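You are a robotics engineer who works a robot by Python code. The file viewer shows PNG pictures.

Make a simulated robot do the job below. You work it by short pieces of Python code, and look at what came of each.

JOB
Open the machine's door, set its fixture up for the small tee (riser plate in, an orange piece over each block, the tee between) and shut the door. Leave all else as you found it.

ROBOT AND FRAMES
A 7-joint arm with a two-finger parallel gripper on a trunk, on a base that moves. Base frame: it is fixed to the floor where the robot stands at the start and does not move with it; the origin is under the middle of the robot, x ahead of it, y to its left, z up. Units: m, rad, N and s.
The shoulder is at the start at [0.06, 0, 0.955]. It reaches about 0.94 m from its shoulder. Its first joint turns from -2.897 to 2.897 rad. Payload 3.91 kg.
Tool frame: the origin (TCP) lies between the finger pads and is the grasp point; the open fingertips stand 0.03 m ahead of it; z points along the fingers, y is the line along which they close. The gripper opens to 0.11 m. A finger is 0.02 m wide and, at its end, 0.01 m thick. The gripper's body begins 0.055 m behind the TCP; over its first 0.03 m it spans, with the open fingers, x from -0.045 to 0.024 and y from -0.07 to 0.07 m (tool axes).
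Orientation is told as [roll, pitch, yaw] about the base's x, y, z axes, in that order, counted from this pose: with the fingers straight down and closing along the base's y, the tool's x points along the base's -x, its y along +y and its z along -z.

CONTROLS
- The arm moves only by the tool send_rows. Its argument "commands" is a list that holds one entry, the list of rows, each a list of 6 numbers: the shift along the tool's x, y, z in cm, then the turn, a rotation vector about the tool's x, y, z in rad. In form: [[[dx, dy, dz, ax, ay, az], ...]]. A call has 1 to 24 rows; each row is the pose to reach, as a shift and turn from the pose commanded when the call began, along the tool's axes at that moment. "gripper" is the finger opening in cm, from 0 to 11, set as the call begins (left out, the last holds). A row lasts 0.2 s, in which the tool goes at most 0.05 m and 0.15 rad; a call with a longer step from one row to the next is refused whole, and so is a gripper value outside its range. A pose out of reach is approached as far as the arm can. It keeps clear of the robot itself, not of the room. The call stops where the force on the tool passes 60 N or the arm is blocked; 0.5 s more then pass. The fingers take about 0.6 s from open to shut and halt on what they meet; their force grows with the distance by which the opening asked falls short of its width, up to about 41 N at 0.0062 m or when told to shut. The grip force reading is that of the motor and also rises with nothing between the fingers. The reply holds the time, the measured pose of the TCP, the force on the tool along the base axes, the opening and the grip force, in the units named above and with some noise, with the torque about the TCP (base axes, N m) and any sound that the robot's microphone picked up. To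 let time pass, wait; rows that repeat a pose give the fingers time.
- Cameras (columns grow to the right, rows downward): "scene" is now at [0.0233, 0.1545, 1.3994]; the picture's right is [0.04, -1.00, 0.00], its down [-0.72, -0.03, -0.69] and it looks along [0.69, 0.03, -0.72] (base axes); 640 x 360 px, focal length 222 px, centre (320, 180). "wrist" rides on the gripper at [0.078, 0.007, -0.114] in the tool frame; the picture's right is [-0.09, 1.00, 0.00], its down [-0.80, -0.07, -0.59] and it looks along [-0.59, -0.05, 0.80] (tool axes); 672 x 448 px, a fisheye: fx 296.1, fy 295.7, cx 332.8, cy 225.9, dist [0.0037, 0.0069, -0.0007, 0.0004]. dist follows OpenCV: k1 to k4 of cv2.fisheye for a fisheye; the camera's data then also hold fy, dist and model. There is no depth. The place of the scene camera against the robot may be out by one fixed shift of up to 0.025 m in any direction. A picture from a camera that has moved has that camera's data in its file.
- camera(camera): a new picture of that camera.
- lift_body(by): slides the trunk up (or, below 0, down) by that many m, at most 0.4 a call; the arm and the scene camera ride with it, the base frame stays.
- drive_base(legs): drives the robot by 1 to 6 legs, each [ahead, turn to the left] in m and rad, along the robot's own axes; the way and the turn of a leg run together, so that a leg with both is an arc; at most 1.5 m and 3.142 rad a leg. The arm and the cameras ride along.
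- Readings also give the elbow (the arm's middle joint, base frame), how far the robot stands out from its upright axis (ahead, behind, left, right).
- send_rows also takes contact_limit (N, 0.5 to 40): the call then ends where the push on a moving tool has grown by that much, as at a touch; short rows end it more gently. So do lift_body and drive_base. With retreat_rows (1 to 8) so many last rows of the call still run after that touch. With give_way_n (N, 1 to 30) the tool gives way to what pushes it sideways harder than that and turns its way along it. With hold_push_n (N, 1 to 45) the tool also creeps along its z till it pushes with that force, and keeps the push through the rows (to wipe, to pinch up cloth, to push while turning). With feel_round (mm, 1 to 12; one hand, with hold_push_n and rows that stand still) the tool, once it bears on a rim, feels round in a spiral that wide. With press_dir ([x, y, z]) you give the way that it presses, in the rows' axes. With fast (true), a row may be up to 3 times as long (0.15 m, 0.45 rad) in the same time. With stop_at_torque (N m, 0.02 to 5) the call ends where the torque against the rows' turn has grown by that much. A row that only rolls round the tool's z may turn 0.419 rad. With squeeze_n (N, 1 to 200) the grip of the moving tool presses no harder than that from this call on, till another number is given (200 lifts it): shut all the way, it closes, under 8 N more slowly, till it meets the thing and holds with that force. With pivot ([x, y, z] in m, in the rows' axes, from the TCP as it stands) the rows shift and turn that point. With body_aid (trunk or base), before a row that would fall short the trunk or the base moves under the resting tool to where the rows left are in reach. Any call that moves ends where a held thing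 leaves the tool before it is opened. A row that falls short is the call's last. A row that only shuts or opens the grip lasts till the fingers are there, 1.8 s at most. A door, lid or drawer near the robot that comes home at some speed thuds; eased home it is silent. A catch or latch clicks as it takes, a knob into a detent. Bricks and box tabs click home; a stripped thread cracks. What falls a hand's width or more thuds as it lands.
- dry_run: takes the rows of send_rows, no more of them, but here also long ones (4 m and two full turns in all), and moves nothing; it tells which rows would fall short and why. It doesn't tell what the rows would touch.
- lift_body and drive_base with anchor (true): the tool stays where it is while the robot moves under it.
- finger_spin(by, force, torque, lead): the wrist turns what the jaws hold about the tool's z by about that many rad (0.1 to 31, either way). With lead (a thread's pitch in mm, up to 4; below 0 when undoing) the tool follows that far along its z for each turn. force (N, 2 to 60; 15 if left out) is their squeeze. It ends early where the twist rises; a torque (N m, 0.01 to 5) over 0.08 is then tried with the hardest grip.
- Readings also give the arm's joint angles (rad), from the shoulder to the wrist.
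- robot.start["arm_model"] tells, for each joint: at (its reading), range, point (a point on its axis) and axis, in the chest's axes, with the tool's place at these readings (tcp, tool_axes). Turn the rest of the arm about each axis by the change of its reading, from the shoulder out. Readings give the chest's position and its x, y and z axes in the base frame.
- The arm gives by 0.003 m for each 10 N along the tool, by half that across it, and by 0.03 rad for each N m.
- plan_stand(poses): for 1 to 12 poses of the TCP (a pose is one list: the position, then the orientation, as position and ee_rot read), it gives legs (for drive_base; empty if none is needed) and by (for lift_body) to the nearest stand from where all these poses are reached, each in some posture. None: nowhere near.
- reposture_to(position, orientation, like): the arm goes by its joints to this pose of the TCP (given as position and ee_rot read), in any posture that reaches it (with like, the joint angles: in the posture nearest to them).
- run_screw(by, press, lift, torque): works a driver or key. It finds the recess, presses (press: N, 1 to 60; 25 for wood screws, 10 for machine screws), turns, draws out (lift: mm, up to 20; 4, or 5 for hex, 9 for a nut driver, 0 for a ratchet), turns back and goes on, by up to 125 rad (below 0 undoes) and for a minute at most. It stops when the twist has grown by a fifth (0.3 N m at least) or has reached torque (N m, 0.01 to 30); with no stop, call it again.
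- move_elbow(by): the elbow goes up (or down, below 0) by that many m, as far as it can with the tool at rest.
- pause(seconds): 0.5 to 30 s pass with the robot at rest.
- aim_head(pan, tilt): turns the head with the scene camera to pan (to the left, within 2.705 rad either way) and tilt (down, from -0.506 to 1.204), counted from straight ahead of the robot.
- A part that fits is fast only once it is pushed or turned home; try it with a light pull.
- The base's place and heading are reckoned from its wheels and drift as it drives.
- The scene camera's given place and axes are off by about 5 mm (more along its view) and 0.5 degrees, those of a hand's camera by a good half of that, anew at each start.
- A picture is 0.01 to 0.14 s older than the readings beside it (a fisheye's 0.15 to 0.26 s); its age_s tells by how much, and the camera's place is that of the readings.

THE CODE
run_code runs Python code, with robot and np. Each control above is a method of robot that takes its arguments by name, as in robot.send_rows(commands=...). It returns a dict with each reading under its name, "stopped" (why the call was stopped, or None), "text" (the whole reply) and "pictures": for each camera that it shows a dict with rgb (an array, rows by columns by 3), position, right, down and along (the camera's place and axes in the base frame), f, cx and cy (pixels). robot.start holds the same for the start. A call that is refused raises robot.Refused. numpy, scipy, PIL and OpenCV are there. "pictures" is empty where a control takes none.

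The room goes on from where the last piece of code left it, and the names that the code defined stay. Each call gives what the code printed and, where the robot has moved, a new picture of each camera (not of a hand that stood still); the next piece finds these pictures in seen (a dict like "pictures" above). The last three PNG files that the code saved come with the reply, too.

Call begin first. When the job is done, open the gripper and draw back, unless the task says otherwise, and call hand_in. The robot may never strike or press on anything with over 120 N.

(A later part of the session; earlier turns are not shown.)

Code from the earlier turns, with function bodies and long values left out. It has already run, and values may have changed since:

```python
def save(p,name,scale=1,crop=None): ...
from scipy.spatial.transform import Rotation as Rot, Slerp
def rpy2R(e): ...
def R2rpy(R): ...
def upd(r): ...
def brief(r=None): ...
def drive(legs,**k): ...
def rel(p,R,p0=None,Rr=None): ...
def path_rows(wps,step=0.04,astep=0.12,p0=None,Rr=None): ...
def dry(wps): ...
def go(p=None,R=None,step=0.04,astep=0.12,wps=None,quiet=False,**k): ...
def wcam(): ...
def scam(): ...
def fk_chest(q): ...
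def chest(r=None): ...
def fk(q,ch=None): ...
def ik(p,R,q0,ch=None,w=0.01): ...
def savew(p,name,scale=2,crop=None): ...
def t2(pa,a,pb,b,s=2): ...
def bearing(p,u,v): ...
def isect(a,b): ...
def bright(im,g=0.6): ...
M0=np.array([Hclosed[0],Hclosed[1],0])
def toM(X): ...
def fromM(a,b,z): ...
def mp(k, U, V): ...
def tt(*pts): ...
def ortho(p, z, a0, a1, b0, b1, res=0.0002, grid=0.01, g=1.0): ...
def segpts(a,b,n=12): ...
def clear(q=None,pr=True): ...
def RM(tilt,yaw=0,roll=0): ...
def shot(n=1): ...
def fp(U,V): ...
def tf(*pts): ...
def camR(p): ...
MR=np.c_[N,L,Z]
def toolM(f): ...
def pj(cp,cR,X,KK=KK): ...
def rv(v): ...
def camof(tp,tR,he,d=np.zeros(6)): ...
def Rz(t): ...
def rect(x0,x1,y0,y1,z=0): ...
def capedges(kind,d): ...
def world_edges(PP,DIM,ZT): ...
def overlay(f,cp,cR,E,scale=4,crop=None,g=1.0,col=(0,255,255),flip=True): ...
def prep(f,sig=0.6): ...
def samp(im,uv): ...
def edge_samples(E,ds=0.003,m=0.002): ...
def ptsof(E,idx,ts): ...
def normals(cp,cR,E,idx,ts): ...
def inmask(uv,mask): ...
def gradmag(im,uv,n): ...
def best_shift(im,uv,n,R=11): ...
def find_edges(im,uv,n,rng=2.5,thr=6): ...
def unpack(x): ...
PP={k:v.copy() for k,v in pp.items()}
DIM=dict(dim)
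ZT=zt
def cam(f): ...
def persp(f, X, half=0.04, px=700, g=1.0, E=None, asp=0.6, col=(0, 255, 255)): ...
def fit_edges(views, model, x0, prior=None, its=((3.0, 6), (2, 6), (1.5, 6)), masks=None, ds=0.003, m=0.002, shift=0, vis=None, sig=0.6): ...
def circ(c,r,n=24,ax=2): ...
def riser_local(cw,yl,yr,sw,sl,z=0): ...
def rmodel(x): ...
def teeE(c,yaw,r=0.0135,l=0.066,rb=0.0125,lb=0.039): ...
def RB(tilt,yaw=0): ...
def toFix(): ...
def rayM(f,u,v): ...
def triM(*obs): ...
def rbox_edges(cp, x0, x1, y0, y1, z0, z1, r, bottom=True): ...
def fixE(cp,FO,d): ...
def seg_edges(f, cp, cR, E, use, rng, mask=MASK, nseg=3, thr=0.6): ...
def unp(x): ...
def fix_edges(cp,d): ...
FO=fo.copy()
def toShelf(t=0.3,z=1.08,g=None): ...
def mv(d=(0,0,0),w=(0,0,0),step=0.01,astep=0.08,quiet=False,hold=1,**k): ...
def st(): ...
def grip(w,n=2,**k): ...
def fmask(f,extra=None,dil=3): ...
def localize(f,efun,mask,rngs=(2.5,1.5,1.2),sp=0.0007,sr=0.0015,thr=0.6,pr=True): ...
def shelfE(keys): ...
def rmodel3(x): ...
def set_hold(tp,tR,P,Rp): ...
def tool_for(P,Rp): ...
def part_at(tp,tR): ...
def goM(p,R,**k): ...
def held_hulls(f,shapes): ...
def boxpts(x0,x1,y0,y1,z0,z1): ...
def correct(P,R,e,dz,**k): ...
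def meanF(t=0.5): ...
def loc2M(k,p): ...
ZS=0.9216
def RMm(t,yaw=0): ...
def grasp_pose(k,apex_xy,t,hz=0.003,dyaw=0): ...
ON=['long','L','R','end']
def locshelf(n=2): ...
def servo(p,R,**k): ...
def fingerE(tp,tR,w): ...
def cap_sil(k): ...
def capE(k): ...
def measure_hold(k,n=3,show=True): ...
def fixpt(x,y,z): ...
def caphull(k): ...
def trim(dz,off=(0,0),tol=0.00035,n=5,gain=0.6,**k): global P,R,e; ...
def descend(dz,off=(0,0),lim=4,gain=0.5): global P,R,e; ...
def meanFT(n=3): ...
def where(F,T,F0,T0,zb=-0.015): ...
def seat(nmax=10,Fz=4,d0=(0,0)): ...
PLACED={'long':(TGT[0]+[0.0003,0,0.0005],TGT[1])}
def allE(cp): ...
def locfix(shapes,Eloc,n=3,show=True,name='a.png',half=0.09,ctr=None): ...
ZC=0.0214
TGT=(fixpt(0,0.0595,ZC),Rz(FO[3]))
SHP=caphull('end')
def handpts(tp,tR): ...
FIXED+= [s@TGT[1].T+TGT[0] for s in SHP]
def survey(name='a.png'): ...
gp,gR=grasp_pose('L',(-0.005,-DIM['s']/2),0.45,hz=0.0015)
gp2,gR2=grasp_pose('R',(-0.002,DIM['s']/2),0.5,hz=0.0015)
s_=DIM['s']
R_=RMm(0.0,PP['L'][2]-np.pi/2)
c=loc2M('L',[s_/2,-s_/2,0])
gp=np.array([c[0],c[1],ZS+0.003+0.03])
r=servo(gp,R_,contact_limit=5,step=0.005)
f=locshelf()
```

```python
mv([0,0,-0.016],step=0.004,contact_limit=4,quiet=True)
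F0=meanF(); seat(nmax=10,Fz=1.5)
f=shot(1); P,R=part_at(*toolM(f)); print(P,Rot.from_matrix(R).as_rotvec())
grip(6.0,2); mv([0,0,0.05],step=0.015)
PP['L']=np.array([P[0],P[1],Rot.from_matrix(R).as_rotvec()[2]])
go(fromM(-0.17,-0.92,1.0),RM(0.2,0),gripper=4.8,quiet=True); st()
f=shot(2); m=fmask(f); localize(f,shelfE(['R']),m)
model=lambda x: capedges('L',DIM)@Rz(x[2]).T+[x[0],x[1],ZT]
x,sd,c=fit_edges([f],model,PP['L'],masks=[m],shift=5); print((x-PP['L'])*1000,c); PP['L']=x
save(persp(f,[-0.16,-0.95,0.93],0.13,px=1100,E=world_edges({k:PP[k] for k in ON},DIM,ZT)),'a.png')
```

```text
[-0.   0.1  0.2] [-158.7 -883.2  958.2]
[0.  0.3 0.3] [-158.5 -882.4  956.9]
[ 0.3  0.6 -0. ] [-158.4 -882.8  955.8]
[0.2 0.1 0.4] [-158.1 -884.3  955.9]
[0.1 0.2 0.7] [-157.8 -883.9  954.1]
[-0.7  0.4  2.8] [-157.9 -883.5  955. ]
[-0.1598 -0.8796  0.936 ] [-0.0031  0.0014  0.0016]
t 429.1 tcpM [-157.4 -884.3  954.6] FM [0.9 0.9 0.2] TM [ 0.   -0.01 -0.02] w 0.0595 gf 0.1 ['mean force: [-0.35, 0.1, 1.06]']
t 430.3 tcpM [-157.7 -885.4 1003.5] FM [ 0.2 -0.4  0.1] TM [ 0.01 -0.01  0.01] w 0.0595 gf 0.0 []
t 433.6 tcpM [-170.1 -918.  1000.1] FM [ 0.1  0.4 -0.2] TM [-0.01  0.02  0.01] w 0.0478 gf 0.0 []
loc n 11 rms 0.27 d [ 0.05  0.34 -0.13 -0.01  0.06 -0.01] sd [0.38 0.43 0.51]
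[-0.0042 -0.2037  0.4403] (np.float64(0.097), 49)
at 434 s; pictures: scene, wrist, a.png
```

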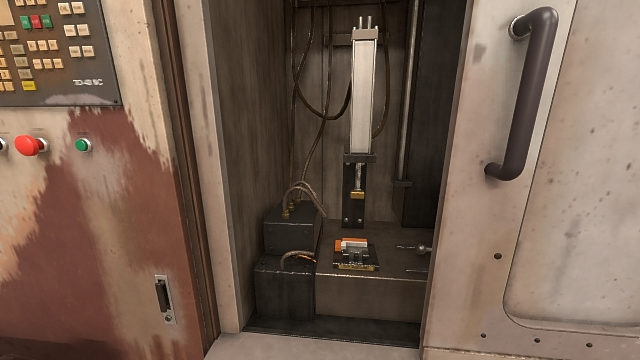

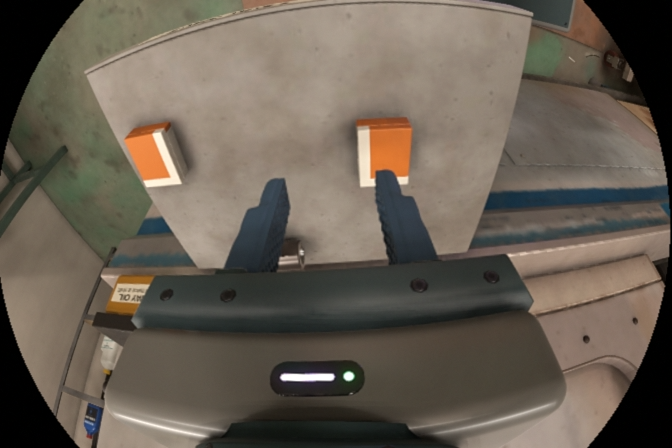

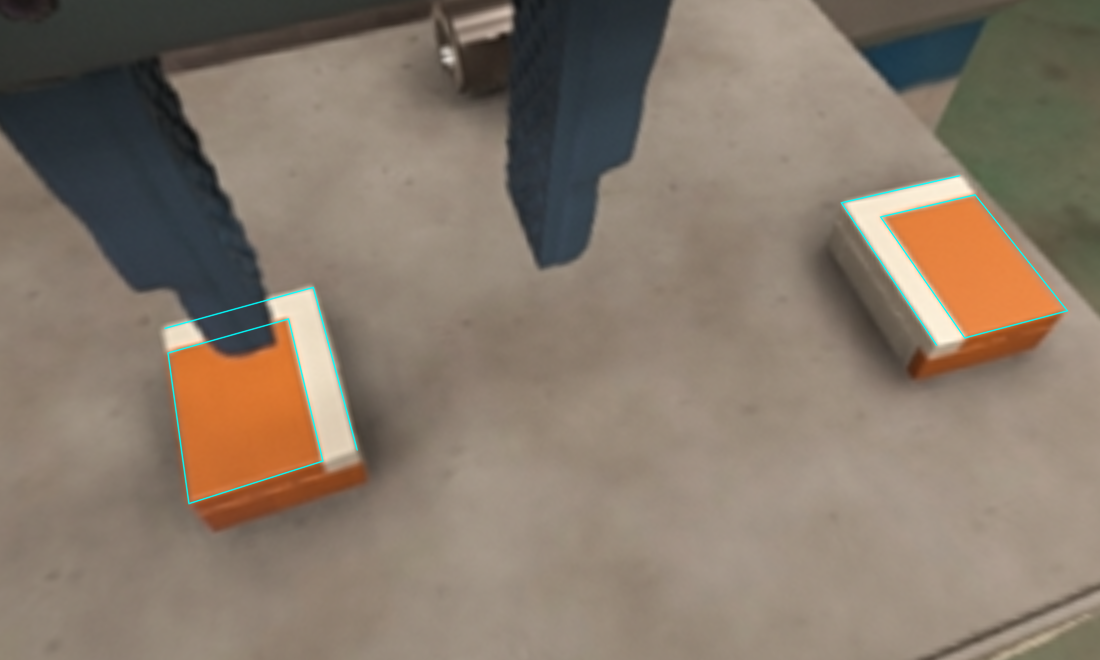

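```python
def pick_cap(k,apex,t,wopen,wnear):
    gp,gR=grasp_pose(k,apex,t,hz=0.0015)
    goM(gp+[0,0,0.04],gR,gripper=wopen,quiet=True); st(); clear(); f=locshelf()
    r=servo(gp+[0,0,0.01],gR,contact_limit=5,step=0.005); f=locshelf()
    if r['stopped']: return
    r=servo(gp,gR,contact_limit=5,step=0.003); f=locshelf(); print((f['tool'][0]-gp)*1000)
    if r['stopped']: return
    grip(wnear,1); grip(0,3)
    fa=measure_hold(k)
    mv([0,0,0.04],step=0.008); fb=shot(3)
    P,R=part_at(*toolM(fb)); save(persp(fb,P+[0,0,-0.005],0.06,px=1100,asp=0.45,E=capE(k)@R.T+P),'b.png'); st()
pick_cap('L',(-0.006,-s_/2),0.52,4.8,3.8)
```

```text
t 435.0 tcpM [-170.  -883.1  994.3] FM [-0.3  0.4 -0.5] TM [-0.01 -0.01  0.  ] w 0.0478 gf 0.1 []
   clear {'door': (0.206, 'wrist'), 'handle': (0.457, 'upper'), 'pad': (0.657, 'upper'), 'mount': (0.683, 'upper'), 'jamb': (0.517, 'upper'), 'shelf': (0.065, 'wrist'), 'hose': (0.653, 'upper')} tcpM [-0.17   -0.8831  0.9943] elbowM [-0.5425 -0.6597  1.1373]
loc n 22 rms 0.26 d [ 0.09  0.21 -0.44 -0.1   0.51  0.14] sd [0.31 0.13 0.24]
t 437.1 tcpM [-174.1 -883.4  963.3] FM [ 0.2  0.5 -0.5] TM [ 0.02 -0.03  0.02] w 0.0478 gf 0.0 []
loc n 21 rms 0.29 d [ 0.83 -1.1   0.14  0.08  0.05  0.37] sd [0.4  0.11 0.21]
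t 438.8 tcpM [-171.8 -883.   954.5] FM [ 0.4 -0.6 -0.4] TM [-0.    0.02 -0.01] w 0.0478 gf 0.1 []
loc n 21 rms 0.32 d [0.1  0.32 0.38 0.01 0.3  0.52] sd [0.37 0.12 0.2 ]
[0.8309 0.2649 0.9873]
t 439.9 tcpM [-171.9 -883.   954.4] FM [-0.4 -0.   0.4] TM [ 0.01  0.01 -0.01] w 0.0375 gf 0.0 ['mean force: [-0.09, -0.3, -0.04]']
t 440.9 tcpM [-171.9 -883.2  954.3] FM [-0.   0.2 -0.5] TM [-0.    0.01  0.01] w 0.0332 gf 41.0 ['mean force: [0.11, 0.19, -0.26]']
loc n 17 rms 0.33 d [ 0.26  0.14  0.27 -0.49  0.28  0.46] sd [0.38 0.16 0.21]
part moved by [ 0.07 -0.1   2.68] sd [0.17 0.07 4.91] (np.float64(0.065), 74)
hold [-0.84  3.67 21.32]
t 442.8 tcpM [-172.4 -881.7  994.3] FM [1.2 0.2 0.2] TM [ 0.05 -0.   -0.02] w 0.0332 gf 40.2 []
t 443.3 tcpM [-172.5 -881.9  994.2] FM [ 1.5 -0.   0.2] TM [-0.03 -0.02  0.  ] w 0.0332 gf 41.1 ['mean force: [0.28, 0.21, -0.11]']
at 443 s; pictures: scene, wrist, a.png, b.png
```

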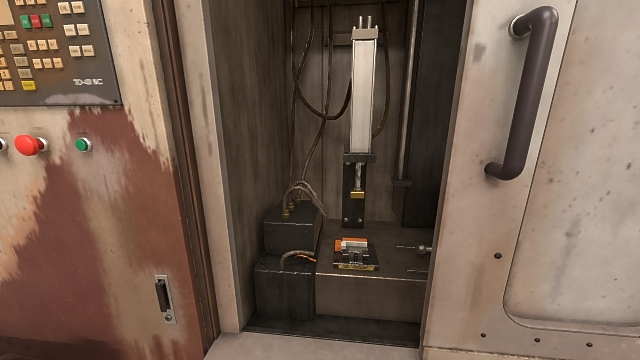

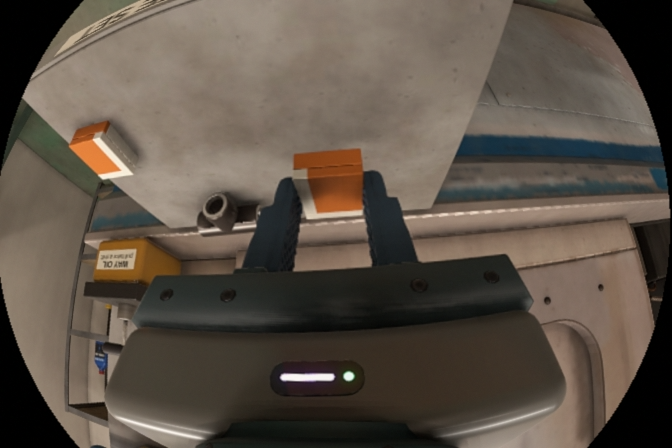

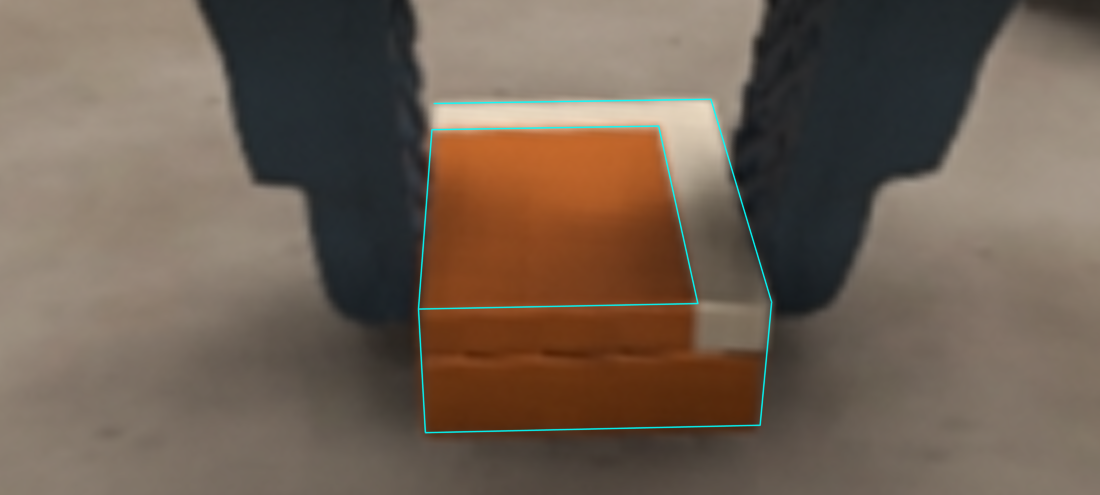

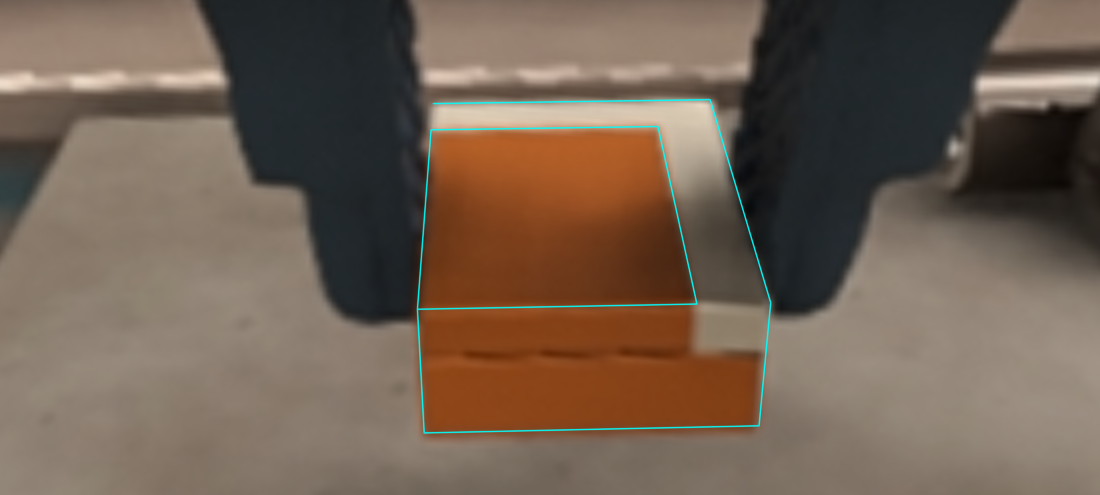

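```python
ON.remove('L')
TGT=(fixpt(-0.0405,0.0345,ZC),Rz(FO[3])); SHP=caphull('L'); EL=capE('L')
p1,R1=tool_for(TGT[0]+[0,0,0.028],TGT[1]); print(p1); Rw=MR@R1
go(wps=[(fromM(-0.17,-0.85,1.07),Rw),(fromM(-0.12,-0.55,1.13),Rw),(fromM(-0.06,-0.23,1.13),Rw),(fromM(0.15,-0.218,1.12),Rw)],step=0.035,quiet=True); st(); clear()
goM(p1-[0.03,0,0],R1,step=0.02,quiet=True); st(); clear()
P,R,e=locfix(SHP,EL,show=False)
r=correct(P,R,e,0.027,step=0.005,contact_limit=4); clear(); P,R,e=locfix(SHP,EL,show=False)
if not r['stopped']: trim(0.018,contact_limit=4,n=3); P,R,e=locfix(SHP,EL,half=0.07)
```

```text
[ 0.2836 -0.2186  1.108 ]
t 450.0 tcpM [ 149.1 -219.1 1122. ] FM [-0.6  0.2 -0.3] TM [ 0.01  0.01 -0.03] w 0.0332 gf 41.0 []
   clear {'door': (0.116, 'fore2'), 'handle': (0.15, 'fore2'), 'pad': (0.167, 'wrist'), 'mount': (0.196, 'wrist'), 'jamb': (0.229, 'fore2'), 'shelf': (0.363, 'upper'), 'hose': (0.165, 'wrist')} tcpM [ 0.1491 -0.2191  1.122 ] elbowM [-0.2812 -0.3297  1.3556]
t 451.8 tcpM [ 255.  -218.7 1104.4] FM [-0.5  0.3 -0.8] TM [-0.03 -0.02 -0.01] w 0.0332 gf 41.0 []
   clear {'door': (0.098, 'fore2'), 'handle': (0.127, 'fore'), 'pad': (0.075, 'wrist'), 'mount': (0.108, 'fore2'), 'jamb': (0.231, 'fore2'), 'shelf': (0.363, 'upper'), 'hose': (0.07, 'wrist')} tcpM [ 0.255  -0.2187  1.1044] elbowM [-0.1881 -0.2974  1.3191]
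n 27 6 rms 0.28 d [-0.7 -0.1 -1. ] | part-target [-27.71   0.    24.86] rot [-5.6  5.6  0.3]
t 454.0 tcpM [ 284.3 -218.3 1109.4] FM [ 0.1  0.7 -0.6] TM [-0.03  0.03 -0.02] w 0.0332 gf 41.0 []
   clear {'door': (0.094, 'fore'), 'handle': (0.128, 'fore'), 'pad': (0.049, 'wrist'), 'mount': (0.082, 'fore2'), 'jamb': (0.228, 'fore2'), 'shelf': (0.363, 'upper'), 'hose': (0.047, 'wrist')} tcpM [ 0.2843 -0.2183  1.1094] elbowM [-0.1619 -0.2919  1.3034]
n 24 3 rms 0.24 d [-0.4 -0.  -0.4] | part-target [-0.73 -0.61 28.16] rot [ 4.7 -1.9 -1.2]
n 25 4 rms 0.28 d [-0.5 -0.   0.5] | part-target [-0.59  1.17 17.84] rot [ 5.9 -2.5 -0.3]
n 23 4 rms 0.26 d [-1.4  0.4  0.1] | part-target [-0.41  0.02 17.95] rot [-5.2 -4.  -0.5]
n 23 4 rms 0.22 d [-0.3  0.4 -0.8] | part-target [-0.53  0.34 17.61] rot [ 3.2  5.6 -1.3]
n 24 4 rms 0.26 d [-0.3  0.4 -0.7] | part-target [-0.52  0.34 17.68] rot [ 3.5  5.9 -1.4]
at 459 s; pictures: scene, wrist, a.png
```

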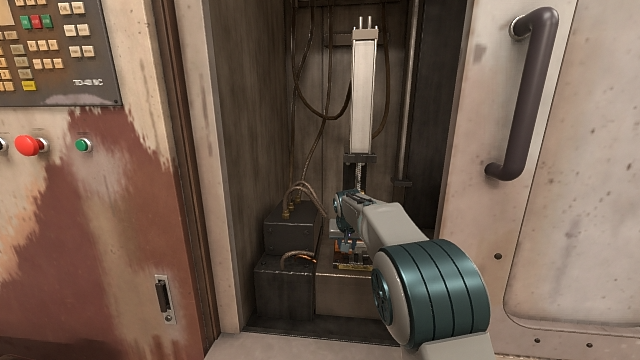

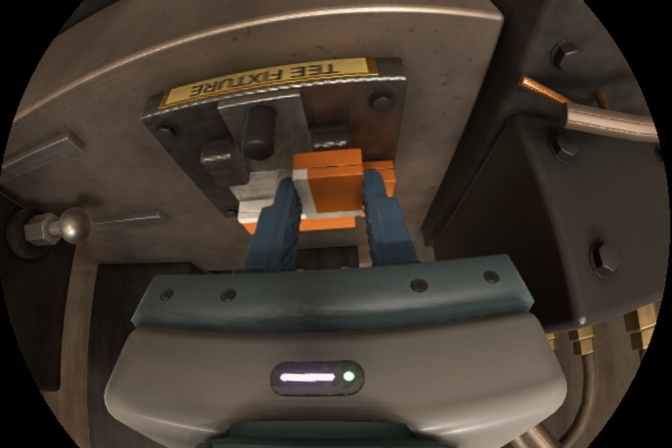

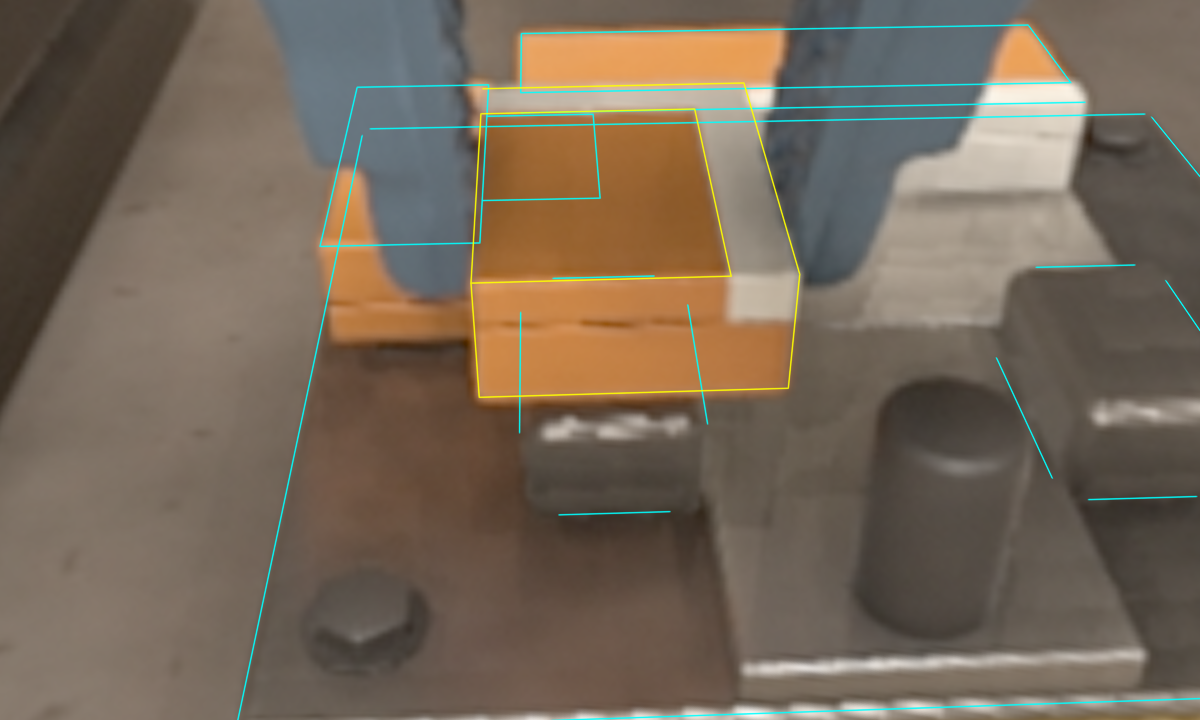

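```python
F0,T0=meanFT(2)
seat(nmax=5,Fz=2.5); P,R,e=locfix(SHP,EL,show=False)
if (P-TGT[0])[2]<0.0142:
    seat(nmax=16,Fz=3.5,d0=tuple(np.clip((TGT[0]-P)[:2]*0.5,-0.0005,0.0005)))
F,T=meanFT(3); P,R,e=locfix(SHP,EL,half=0.06); print(F-F0,T-T0,'contact at',where(F,T,F0,T0))
```

```text
[-0.1  0.  -0.1] [ 283.5 -217.9 1098.9]
[-0.4 -0.  -0.1] [ 282.7 -218.  1095.6]
[0.1 0.4 0.1] [ 283.3 -218.1 1095.7]
[-0.4 -0.  -0.1] [ 283.3 -218.1 1094.7]
[ 0.3  0.  -0.4] [ 284.5 -218.5 1092.7]
n 25 5 rms 0.30 d [-0.2  0.  -0.1] | part-target [ 0.2   0.1  12.34] rot [ 3.8  5.5 -1.5]
[-1.1  0.  -0.1] [ 284.6 -219.4 1093.1]
[-0.6 -0.2 -0.2] [ 284.3 -218.6 1091.6]
[-0.1 -0.5  2.3] [ 284.3 -218.6 1091.3]
[0.7 0.  4.5] [ 284.1 -218.6 1091.3]
n 31 7 rms 0.42 d [-0.2 -0.4  1. ] | part-target [-0.28 -0.07  9.56] rot [ 2.8  5.  -1.3]
[ 0.2163 -0.3828  4.3517] [ 0.0292  0.0249 -0.005 ] contact at [-18.8   6. ]
at 472 s; pictures: scene, wrist, a.png
```

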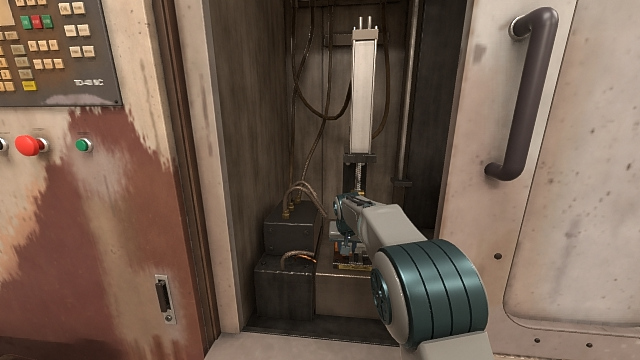

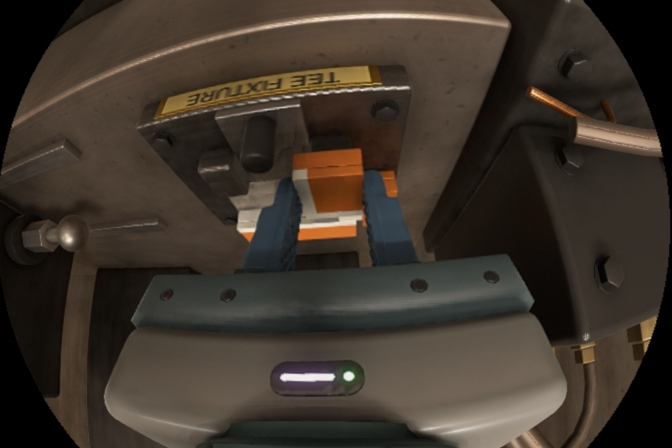

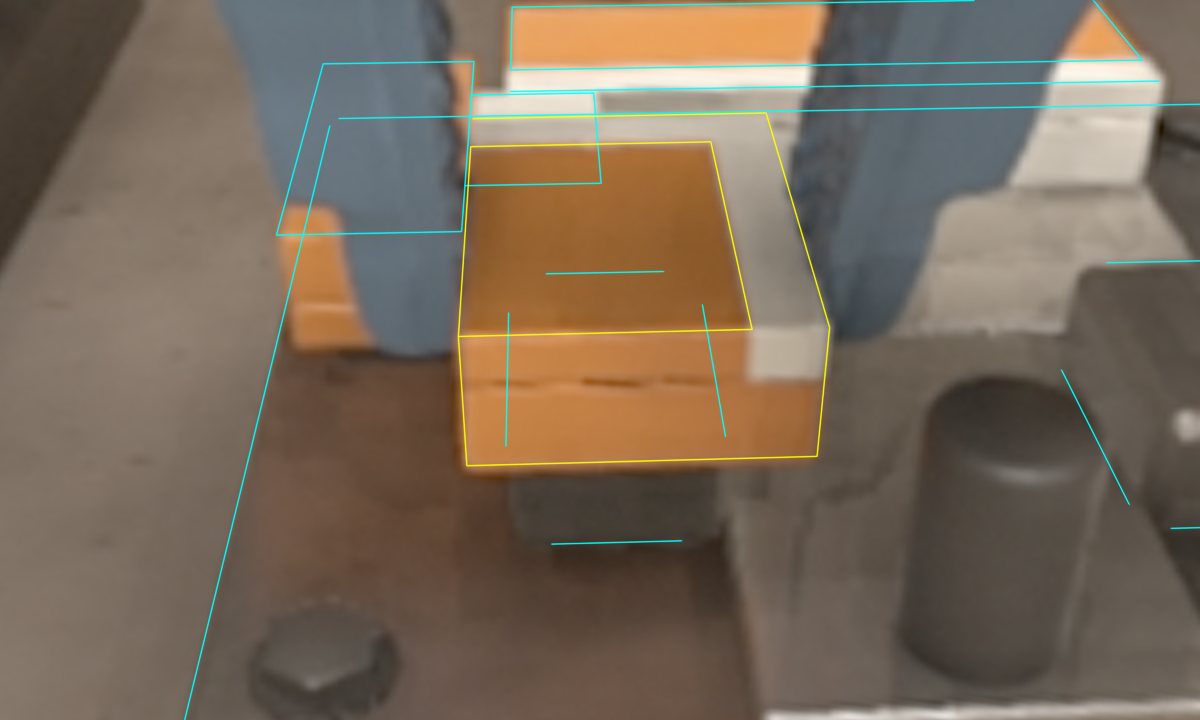

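```python
mv([0,0,0.0015],quiet=True,hold=0); mv([-0.0009,0,0],quiet=True,hold=0)
seat(nmax=16,Fz=3.5)
F,T=meanFT(3); P,R,e=locfix(SHP,EL,half=0.06); print(F-F0,T-T0,'contact at',where(F,T,F0,T0))
```

```text
[-1.1 -0.3  0.1] [ 284.3 -217.6 1090. ]
[-0.8  0.2  0. ] [ 283.8 -217.8 1088.2]
[-0.6 -0.1  0.3] [ 283.8 -217.8 1088.1]
[-0.4 -0.4 -0. ] [ 283.2 -218.3 1087.3]
[-0.4 -0.1  0.1] [ 283.  -218.5 1085.7]
[-0.4  0.   0.2] [ 284.6 -218.5 1084.9]
[-0.2  0.2 -0.2] [ 283.4 -217.8 1082.8]
[-0.8  0.4  0.2] [ 283.7 -218.4 1082.9]
[-0.3 -0.1 -0. ] [ 283.7 -218.4 1082.9]
[-0.4  0.7  1.5] [ 283.7 -218.9 1082.4]
[0.4 0.4 3.3] [ 283.6 -218.7 1080.7]
[0.3 0.2 4.7] [ 283.5 -218.7 1080.7]
n 26 9 rms 0.36 d [-0.4  0.3 -0.2] | part-target [-0.55 -0.08  0.55] rot [ 3.1  8.  -0.8]
[0.214  0.1801 4.285 ] [ 0.0287 -0.002   0.0217] contact at [-12.7   1.7]
at 487 s; pictures: scene, wrist, a.png
```

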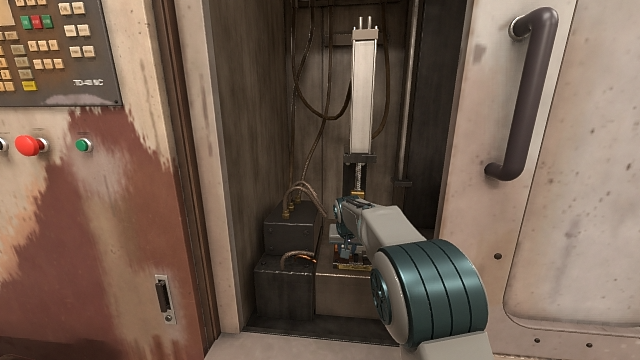

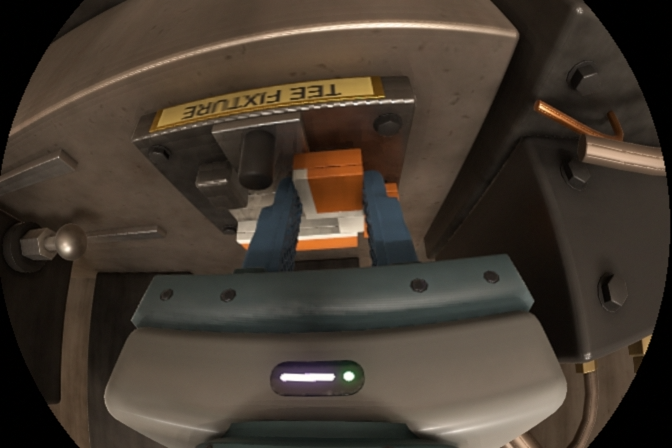

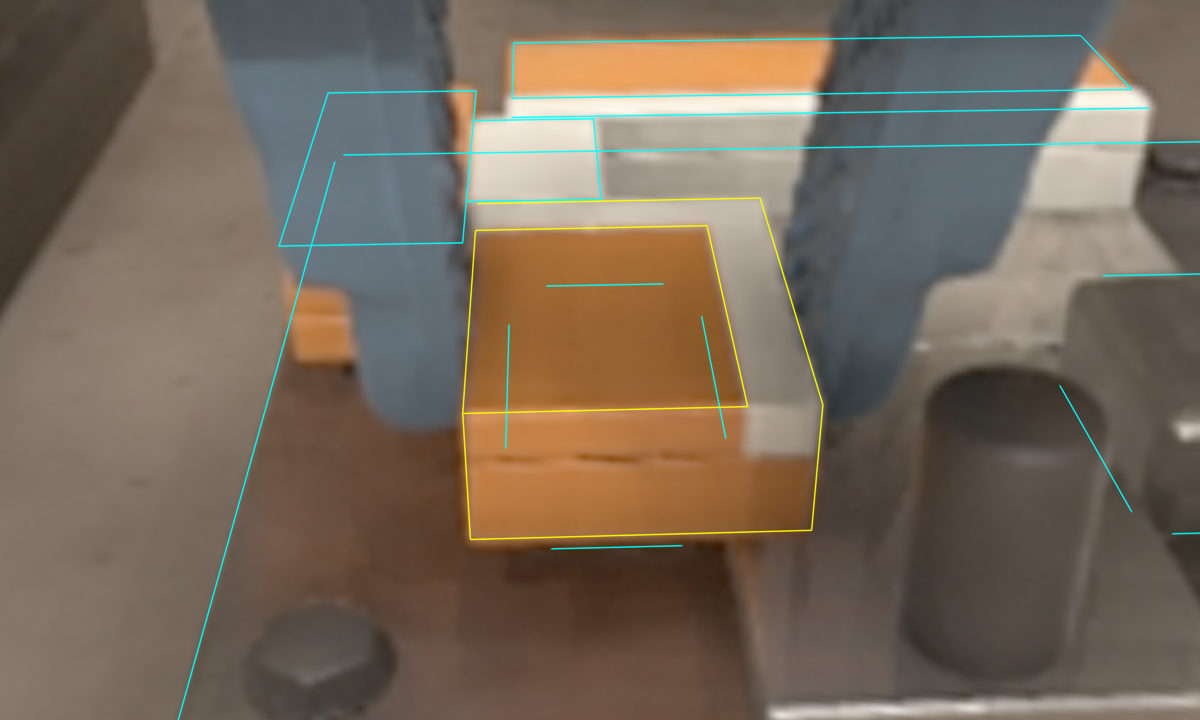

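```python
grip(4.1,2)
r=mv([-0.002,0,0.028],step=0.005,contact_limit=5)
mv([-0.03,-0.015,0.015],step=0.01)
PLACED['L']=(TGT[0]+[-0.0006,0,0.0002],TGT[1])
FIXED+= [s@TGT[1].T+TGT[0] for s in SHP]
f=survey('c.png')
go(fromM(0.1,-0.25,1.15),RM(0.45),quiet=True)
toShelf(0.45,g=4.8)
pick_cap('R',(-0.002,s_/2),0.5,4.8,3.8)
```

```text
t 488.6 tcpM [ 284.  -219.  1082.8] FM [-0.3  0.7  0.9] TM [ 0.01 -0.02  0.01] w 0.0412 gf 0.1 ['mean force: [0.18, 0.0, -0.02]']
t 490.2 tcpM [ 281.5 -218.3 1106.8] FM [ 0.2  0.8 -0.1] TM [-0.04 -0.02 -0.02] w 0.0412 gf 0.0 []
t 491.5 tcpM [ 253.5 -232.8 1121.2] FM [-0.1 -0.5 -0.8] TM [-0.01 -0.01 -0.02] w 0.0412 gf 0.1 []
   clear {'door': (0.072, 'fore2'), 'handle': (0.104, 'fore'), 'pad': (0.057, 'wrist'), 'mount': (0.08, 'fore2'), 'jamb': (0.262, 'fore2'), 'shelf': (0.363, 'upper'), 'hose': (0.086, 'wrist')} tcpM [ 0.2568 -0.2505  1.1306] elbowM [-0.1784 -0.3096  1.3149]
loc n 21 rms 0.14 d [ 0.1   0.32 -0.69 -0.15 -0.25 -0.22] sd [0.21 0.21 0.24]
   clear {'door': (0.199, 'wrist'), 'handle': (0.361, 'fore2'), 'pad': (0.657, 'upper'), 'mount': (0.682, 'upper'), 'jamb': (0.516, 'upper'), 'shelf': (0.153, 'wrist'), 'hose': (0.652, 'upper')} tcpM [-0.1697 -0.8011  1.0798] elbowM [-0.5517 -0.6209  1.1862]
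t 500.8 tcpM [ -189.6 -1043.9   993.2] FM [-0.4 -0.2  0.1] TM [-0.02  0.02 -0.01] w 0.048 gf 0.2 []
   clear {'door': (0.222, 'wrist'), 'handle': (0.439, 'upper'), 'pad': (0.657, 'upper'), 'mount': (0.682, 'upper'), 'jamb': (0.517, 'upper'), 'shelf': (0.065, 'wrist'), 'hose': (0.652, 'upper')} tcpM [-0.1896 -1.0439  0.9932] elbowM [-0.424  -0.7232  1.0924]
loc n 11 rms 0.38 d [ 0.15 -0.72 -0.26 -0.2   0.28 -0.01] sd [0.48 0.15 0.38]
t 503.1 tcpM [ -189.1 -1047.3   965.5] FM [ 0.2 -0.4 -0.2] TM [-0.02 -0.03  0.01] w 0.048 gf 0.0 []
loc n 10 rms 0.24 d [-0.01  0.66 -0.03  0.03  0.07  0.03] sd [0.48 0.12 0.29]
t 504.7 tcpM [ -186.4 -1047.    954.6] FM [0.9 0.5 0. ] TM [ 0.   -0.01 -0.02] w 0.048 gf 0.0 []
loc n 11 rms 0.27 d [-0.04  0.72  0.32  0.   -0.32 -0.08] sd [0.47 0.11 0.27]
[ 0.1899 -0.1184  0.3626]
t 505.8 tcpM [ -186.9 -1047.4   954.1] FM [ 0.2 -0.5  0.7] TM [ 0.   -0.01  0.01] w 0.0381 gf 0.1 ['mean force: [-0.06, 0.02, 0.18]']
t 507.2 tcpM [ -188.4 -1047.5   953.9] FM [-0.2 -1.1 -0.2] TM [ 0.01  0.01 -0.01] w 0.0334 gf 41.4 ['mean force: [-0.03, 0.14, 0.04]']
loc n 7 rms 0.15 d [-0.21  0.79 -0.3   0.06 -0.09  0.07] sd [0.46 0.14 0.28]
part moved by [0.09 0.06 0.16] sd [0.12 0.07 5.28] (np.float64(0.061), 79)
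hold [ 1.55 -3.33 18.62]
t 509.2 tcpM [ -189.  -1044.8   993.5] FM [-0.8 -0.4  0.1] TM [-0.05 -0.07  0.03] w 0.0334 gf 40.3 []
t 509.7 tcpM [ -189.1 -1044.9   993.3] FM [-0.   0.2 -0.2] TM [0. 0. 0.] w 0.0334 gf 41.2 ['mean force: [-0.12, -0.27, -0.35]']
at 510 s; pictures: scene, wrist, c.png, a.png, b.png
```

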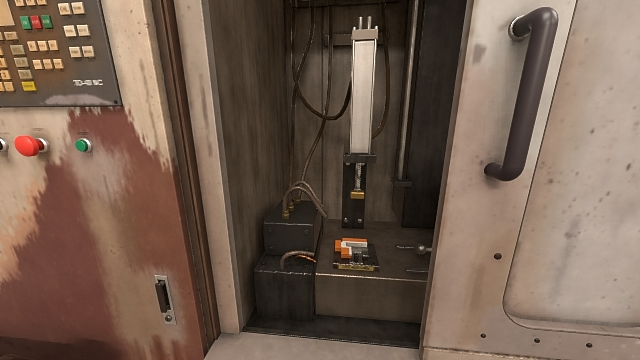

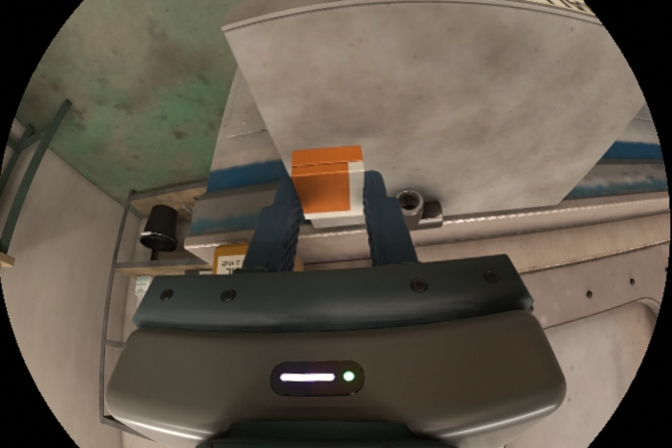

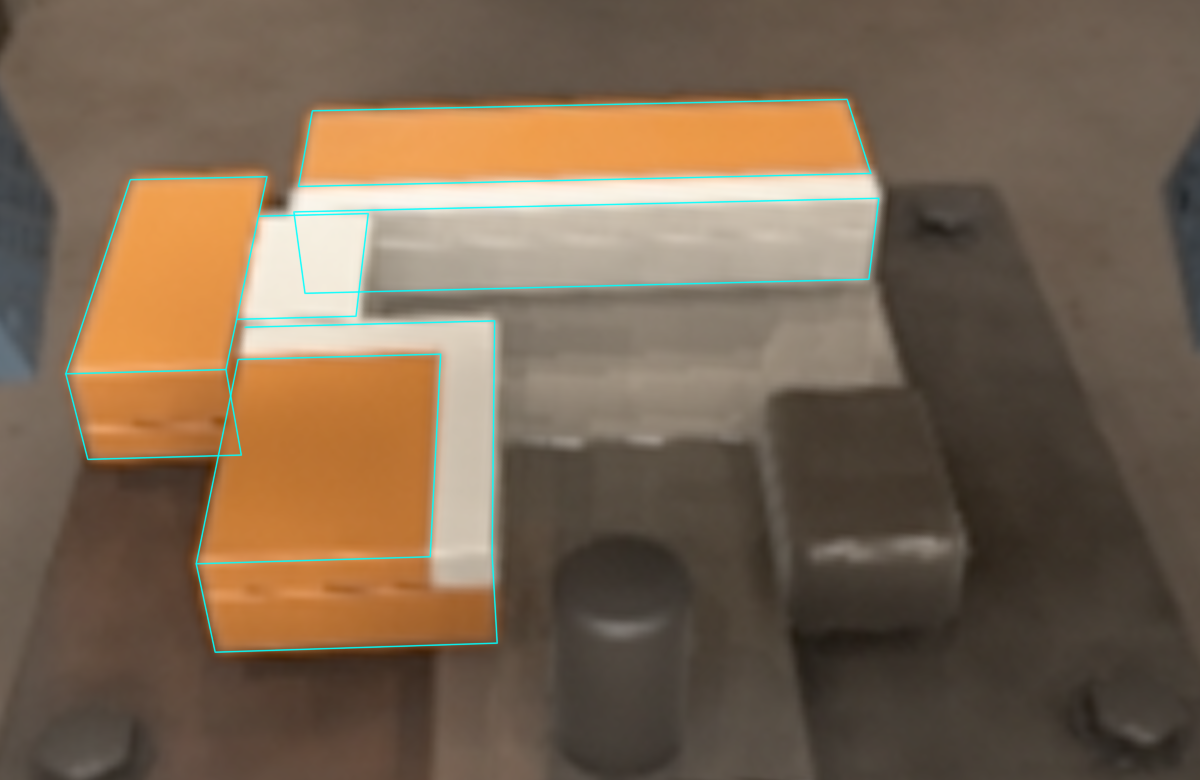

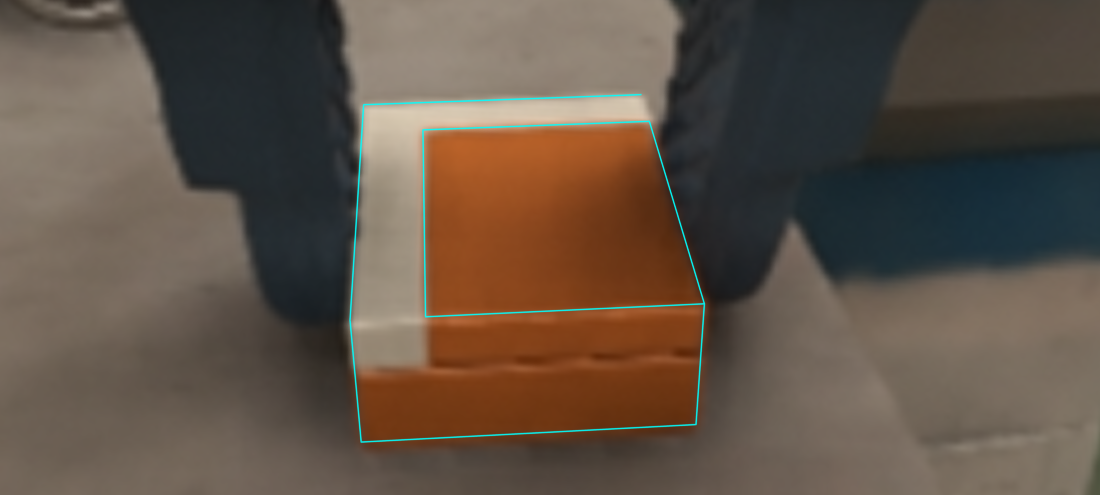

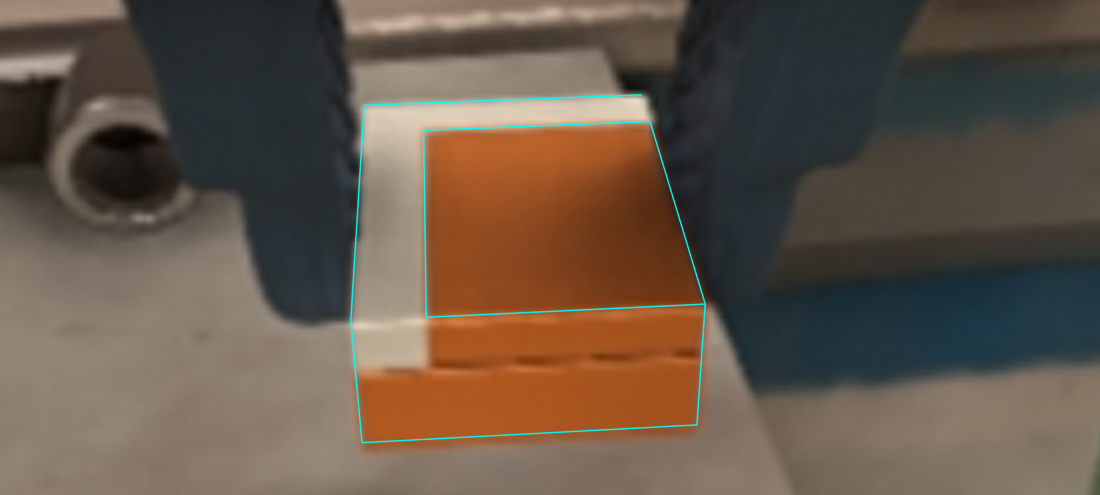

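```python
ON.remove('R')
TGT=(fixpt(-0.0412,-0.0345,ZC),Rz(FO[3])); SHP=caphull('R'); EL=capE('R')
p1,R1=tool_for(TGT[0]+[0,0,0.028],TGT[1]); print(p1); Rw=MR@R1
go(wps=[(fromM(-0.17,-0.9,1.07),Rw),(fromM(-0.12,-0.55,1.13),Rw),(fromM(-0.06,-0.23,1.13),Rw),(fromM(0.15,-0.23,1.125),Rw),(fromM(0.24,-0.25,1.118),Rw)],step=0.035,quiet=True); st(); clear()
r=goM(p1-[0.025,0,-0.003],R1,step=0.01,quiet=True,contact_limit=6); st(); clear()
P,R,e=locfix(SHP,EL,show=False)
```

```text
[ 0.2867 -0.2807  1.107 ]
t 517.8 tcpM [ 236.2 -248.7 1117.1] FM [-0.3 -0.  -0.1] TM [ 0.   -0.01  0.01] w 0.0334 gf 41.1 []
   clear {'door': (0.079, 'fore2'), 'handle': (0.116, 'fore'), 'pad': (0.084, 'wrist'), 'mount': (0.115, 'fore2'), 'jamb': (0.26, 'fore2'), 'shelf': (0.362, 'upper'), 'hose': (0.101, 'wrist')} tcpM [ 0.2362 -0.2487  1.1171] elbowM [-0.2069 -0.3063  1.3285]
t 519.9 tcpM [ 264.9 -280.3 1108.9] FM [-0.1  0.1 -0.1] TM [-0.02  0.05 -0.01] w 0.0334 gf 41.1 []
   clear {'door': (0.053, 'fore2'), 'handle': (0.097, 'fore'), 'pad': (0.065, 'wrist'), 'mount': (0.095, 'fore2'), 'jamb': (0.292, 'fore2'), 'shelf': (0.362, 'upper'), 'hose': (0.107, 'wrist')} tcpM [ 0.2649 -0.2803  1.1089] elbowM [-0.1834 -0.3131  1.3187]
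n 18 23 rms 0.37 d [-0.4  0.8  0.3] | part-target [-22.34   0.3   29.93] rot [ 1.4  2.4 -3. ]
at 520 s; pictures: scene, wrist
```

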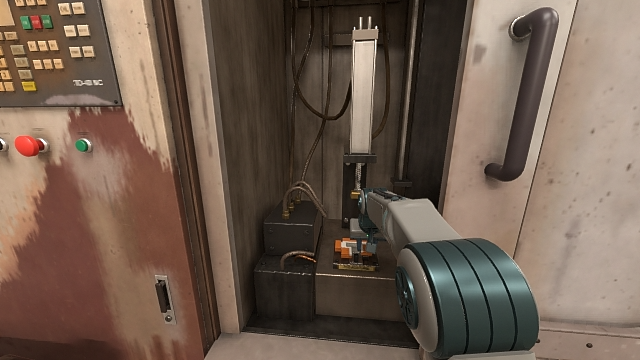

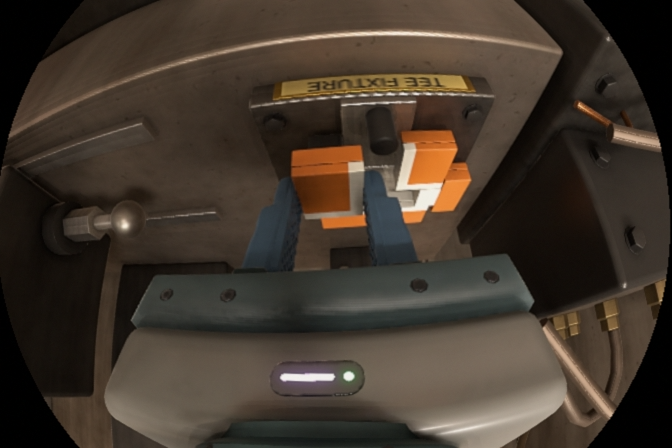

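```python
r=correct(P,R,e,0.027,step=0.005,contact_limit=4); clear(); P,R,e=locfix(SHP,EL,show=False)
if not r['stopped']:
    trim(0.014,contact_limit=4,n=4); P,R,e=locfix(SHP,EL,show=False)
    F0,T0=meanFT(2)
    seat(nmax=18,Fz=3.5,d0=tuple(np.clip((TGT[0]-P)[:2]*0.5,-0.0005,0.0005)))
    F,T=meanFT(3); P,R,e=locfix(SHP,EL,half=0.06); print(F-F0,T-T0,'contact at',where(F,T,F0,T0)); clear()
```

```text
t 521.8 tcpM [ 286.6 -280.1 1107.4] FM [-0.8  0.1 -0.7] TM [-0.03  0.04  0.  ] w 0.0334 gf 40.2 []
   clear {'door': (0.051, 'fore2'), 'handle': (0.095, 'fore'), 'pad': (0.047, 'wrist'), 'mount': (0.078, 'fore2'), 'jamb': (0.294, 'fore2'), 'shelf': (0.362, 'upper'), 'hose': (0.097, 'wrist')} tcpM [ 0.2866 -0.2801  1.1074] elbowM [-0.162  -0.3115  1.3066]
n 21 22 rms 0.38 d [-0.3  0.  -1.1] | part-target [-0.71  0.01 27.38] rot [-7.2 -1.8 -3.9]
n 20 25 rms 0.37 d [-0.4  0.3 -0.8] | part-target [-0.05 -0.5  13.67] rot [2.5 1.1 4.4]
n 18 26 rms 0.34 d [-0.3  0.6  0.3] | part-target [ 0.05 -0.38 14.63] rot [ 1.6 -0.3  6. ]
n 19 27 rms 0.37 d [-0.6 -0.3  0.2] | part-target [ 0.13  0.67 14.34] rot [-6.5 -0.5 -3.5]
n 20 27 rms 0.38 d [-0.5  0.1 -0.3] | part-target [-0.01  0.72 13.89] rot [ 2.3 -0.1 -3.5]
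n 20 27 rms 0.37 d [-0.5  0.1 -0.3] | part-target [-0.02  0.72 13.92] rot [ 2.3 -0.  -3.5]
[ 0.1 -0.1 -0.1] [ 287.  -281.9 1092.4]
[ 0.1  0.  -0.1] [ 287.  -281.9 1092.4]
[ 0.  -0.   0.1] [ 285.6 -281.2 1089.2]
[-0.2  0.1  0.5] [ 285.8 -281.1 1088.9]
[ 0.2 -0.1  2.8] [ 285.7 -281.1 1088.8]
[0.4 0.1 4. ] [ 285.6 -281.  1088.8]
n 18 26 rms 0.35 d [-0.3 -0.2 -0.9] | part-target [-0.59 -0.78  9.83] rot [ 1.5  6.3 -3. ]
[ 0.3554 -0.1285  4.5633] [-0.0534 -0.1296 -0.0117] contact at [18.1 -7.6]
   clear {'door': (0.052, 'fore2'), 'handle': (0.099, 'fore'), 'pad': (0.056, 'wrist'), 'mount': (0.092, 'fore2'), 'jamb': (0.294, 'fore2'), 'shelf': (0.362, 'upper'), 'hose': (0.098, 'wrist')} tcpM [ 0.2855 -0.281   1.0888] elbowM [-0.1618 -0.3101  1.3059]
at 537 s; pictures: scene, wrist, a.png
```

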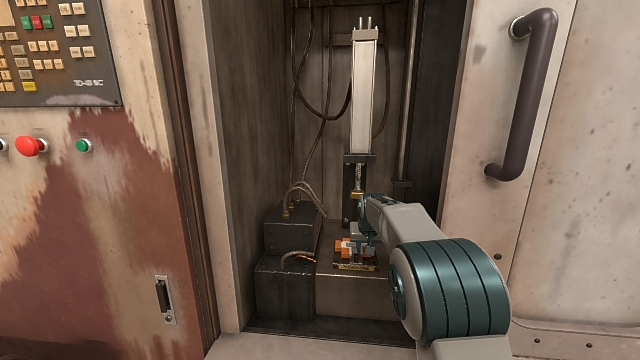

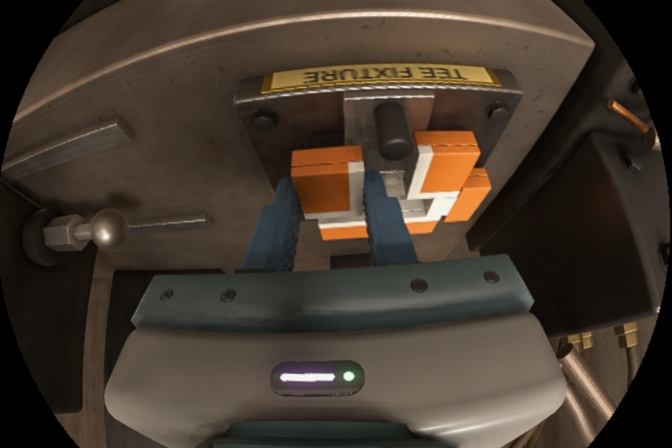

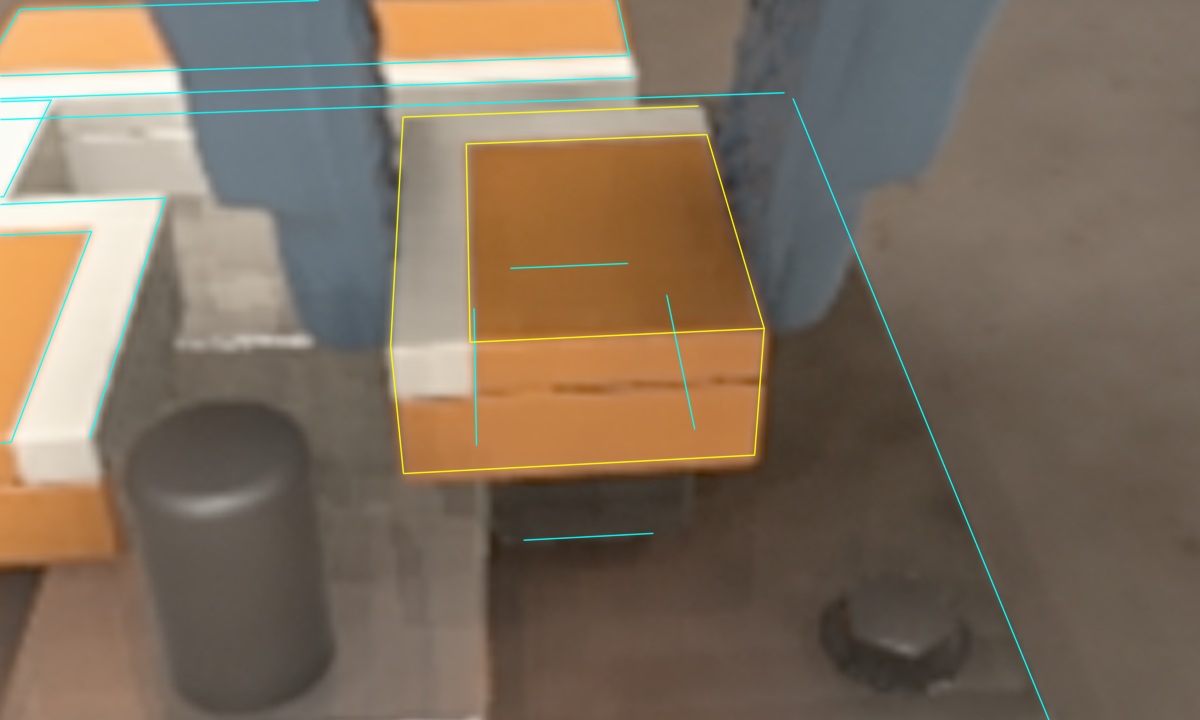

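```python
mv([0,0,0.0015],quiet=True,hold=0); mv([0.0009,0.0005,0],quiet=True,hold=0)
seat(nmax=16,Fz=3.5)
F,T=meanFT(3); P,R,e=locfix(SHP,EL,half=0.06); print(F-F0,T-T0,'contact at',where(F,T,F0,T0))
```

```text
[ 0.1 -1.4  2.3] [ 287.8 -281.  1086.6]
[ 0.  -1.1  0.1] [ 287.8 -281.1 1086.5]
[ 0.3 -1.8  0.8] [ 288.1 -280.9 1086.1]
[ 2.1 -1.5  0.7] [ 287.3 -280.5 1084.5]
[ 0.4 -0.7  0.8] [ 287.6 -280.4 1084. ]
[ 0.2 -0.8 -0.2] [ 287.7 -280.5 1083.8]
[ 0.  -0.4 -0.1] [ 287.5 -280.4 1082.2]
[ 2.  -0.   0.7] [ 287.3 -281.8 1081.1]
[0.  0.6 0.8] [ 287.5 -281.1 1078.8]
[0.4 0.3 1.5] [ 287.6 -281.1 1078.7]
[ 0.8 -0.3  3.2] [ 287.5 -281.1 1078.7]
[ 0.8 -0.1  4.7] [ 287.5 -281.1 1078.7]
n 18 26 rms 0.38 d [-0.4  0.  -0.1] | part-target [ 0.99 -0.69 -0.1 ] rot [ 2.2  2.4 -3.3]
[ 0.551  -0.2989  4.7133] [-0.0448  0.012  -0.0283] contact at [-14.   -4.3]
at 552 s; pictures: scene, wrist, a.png
```

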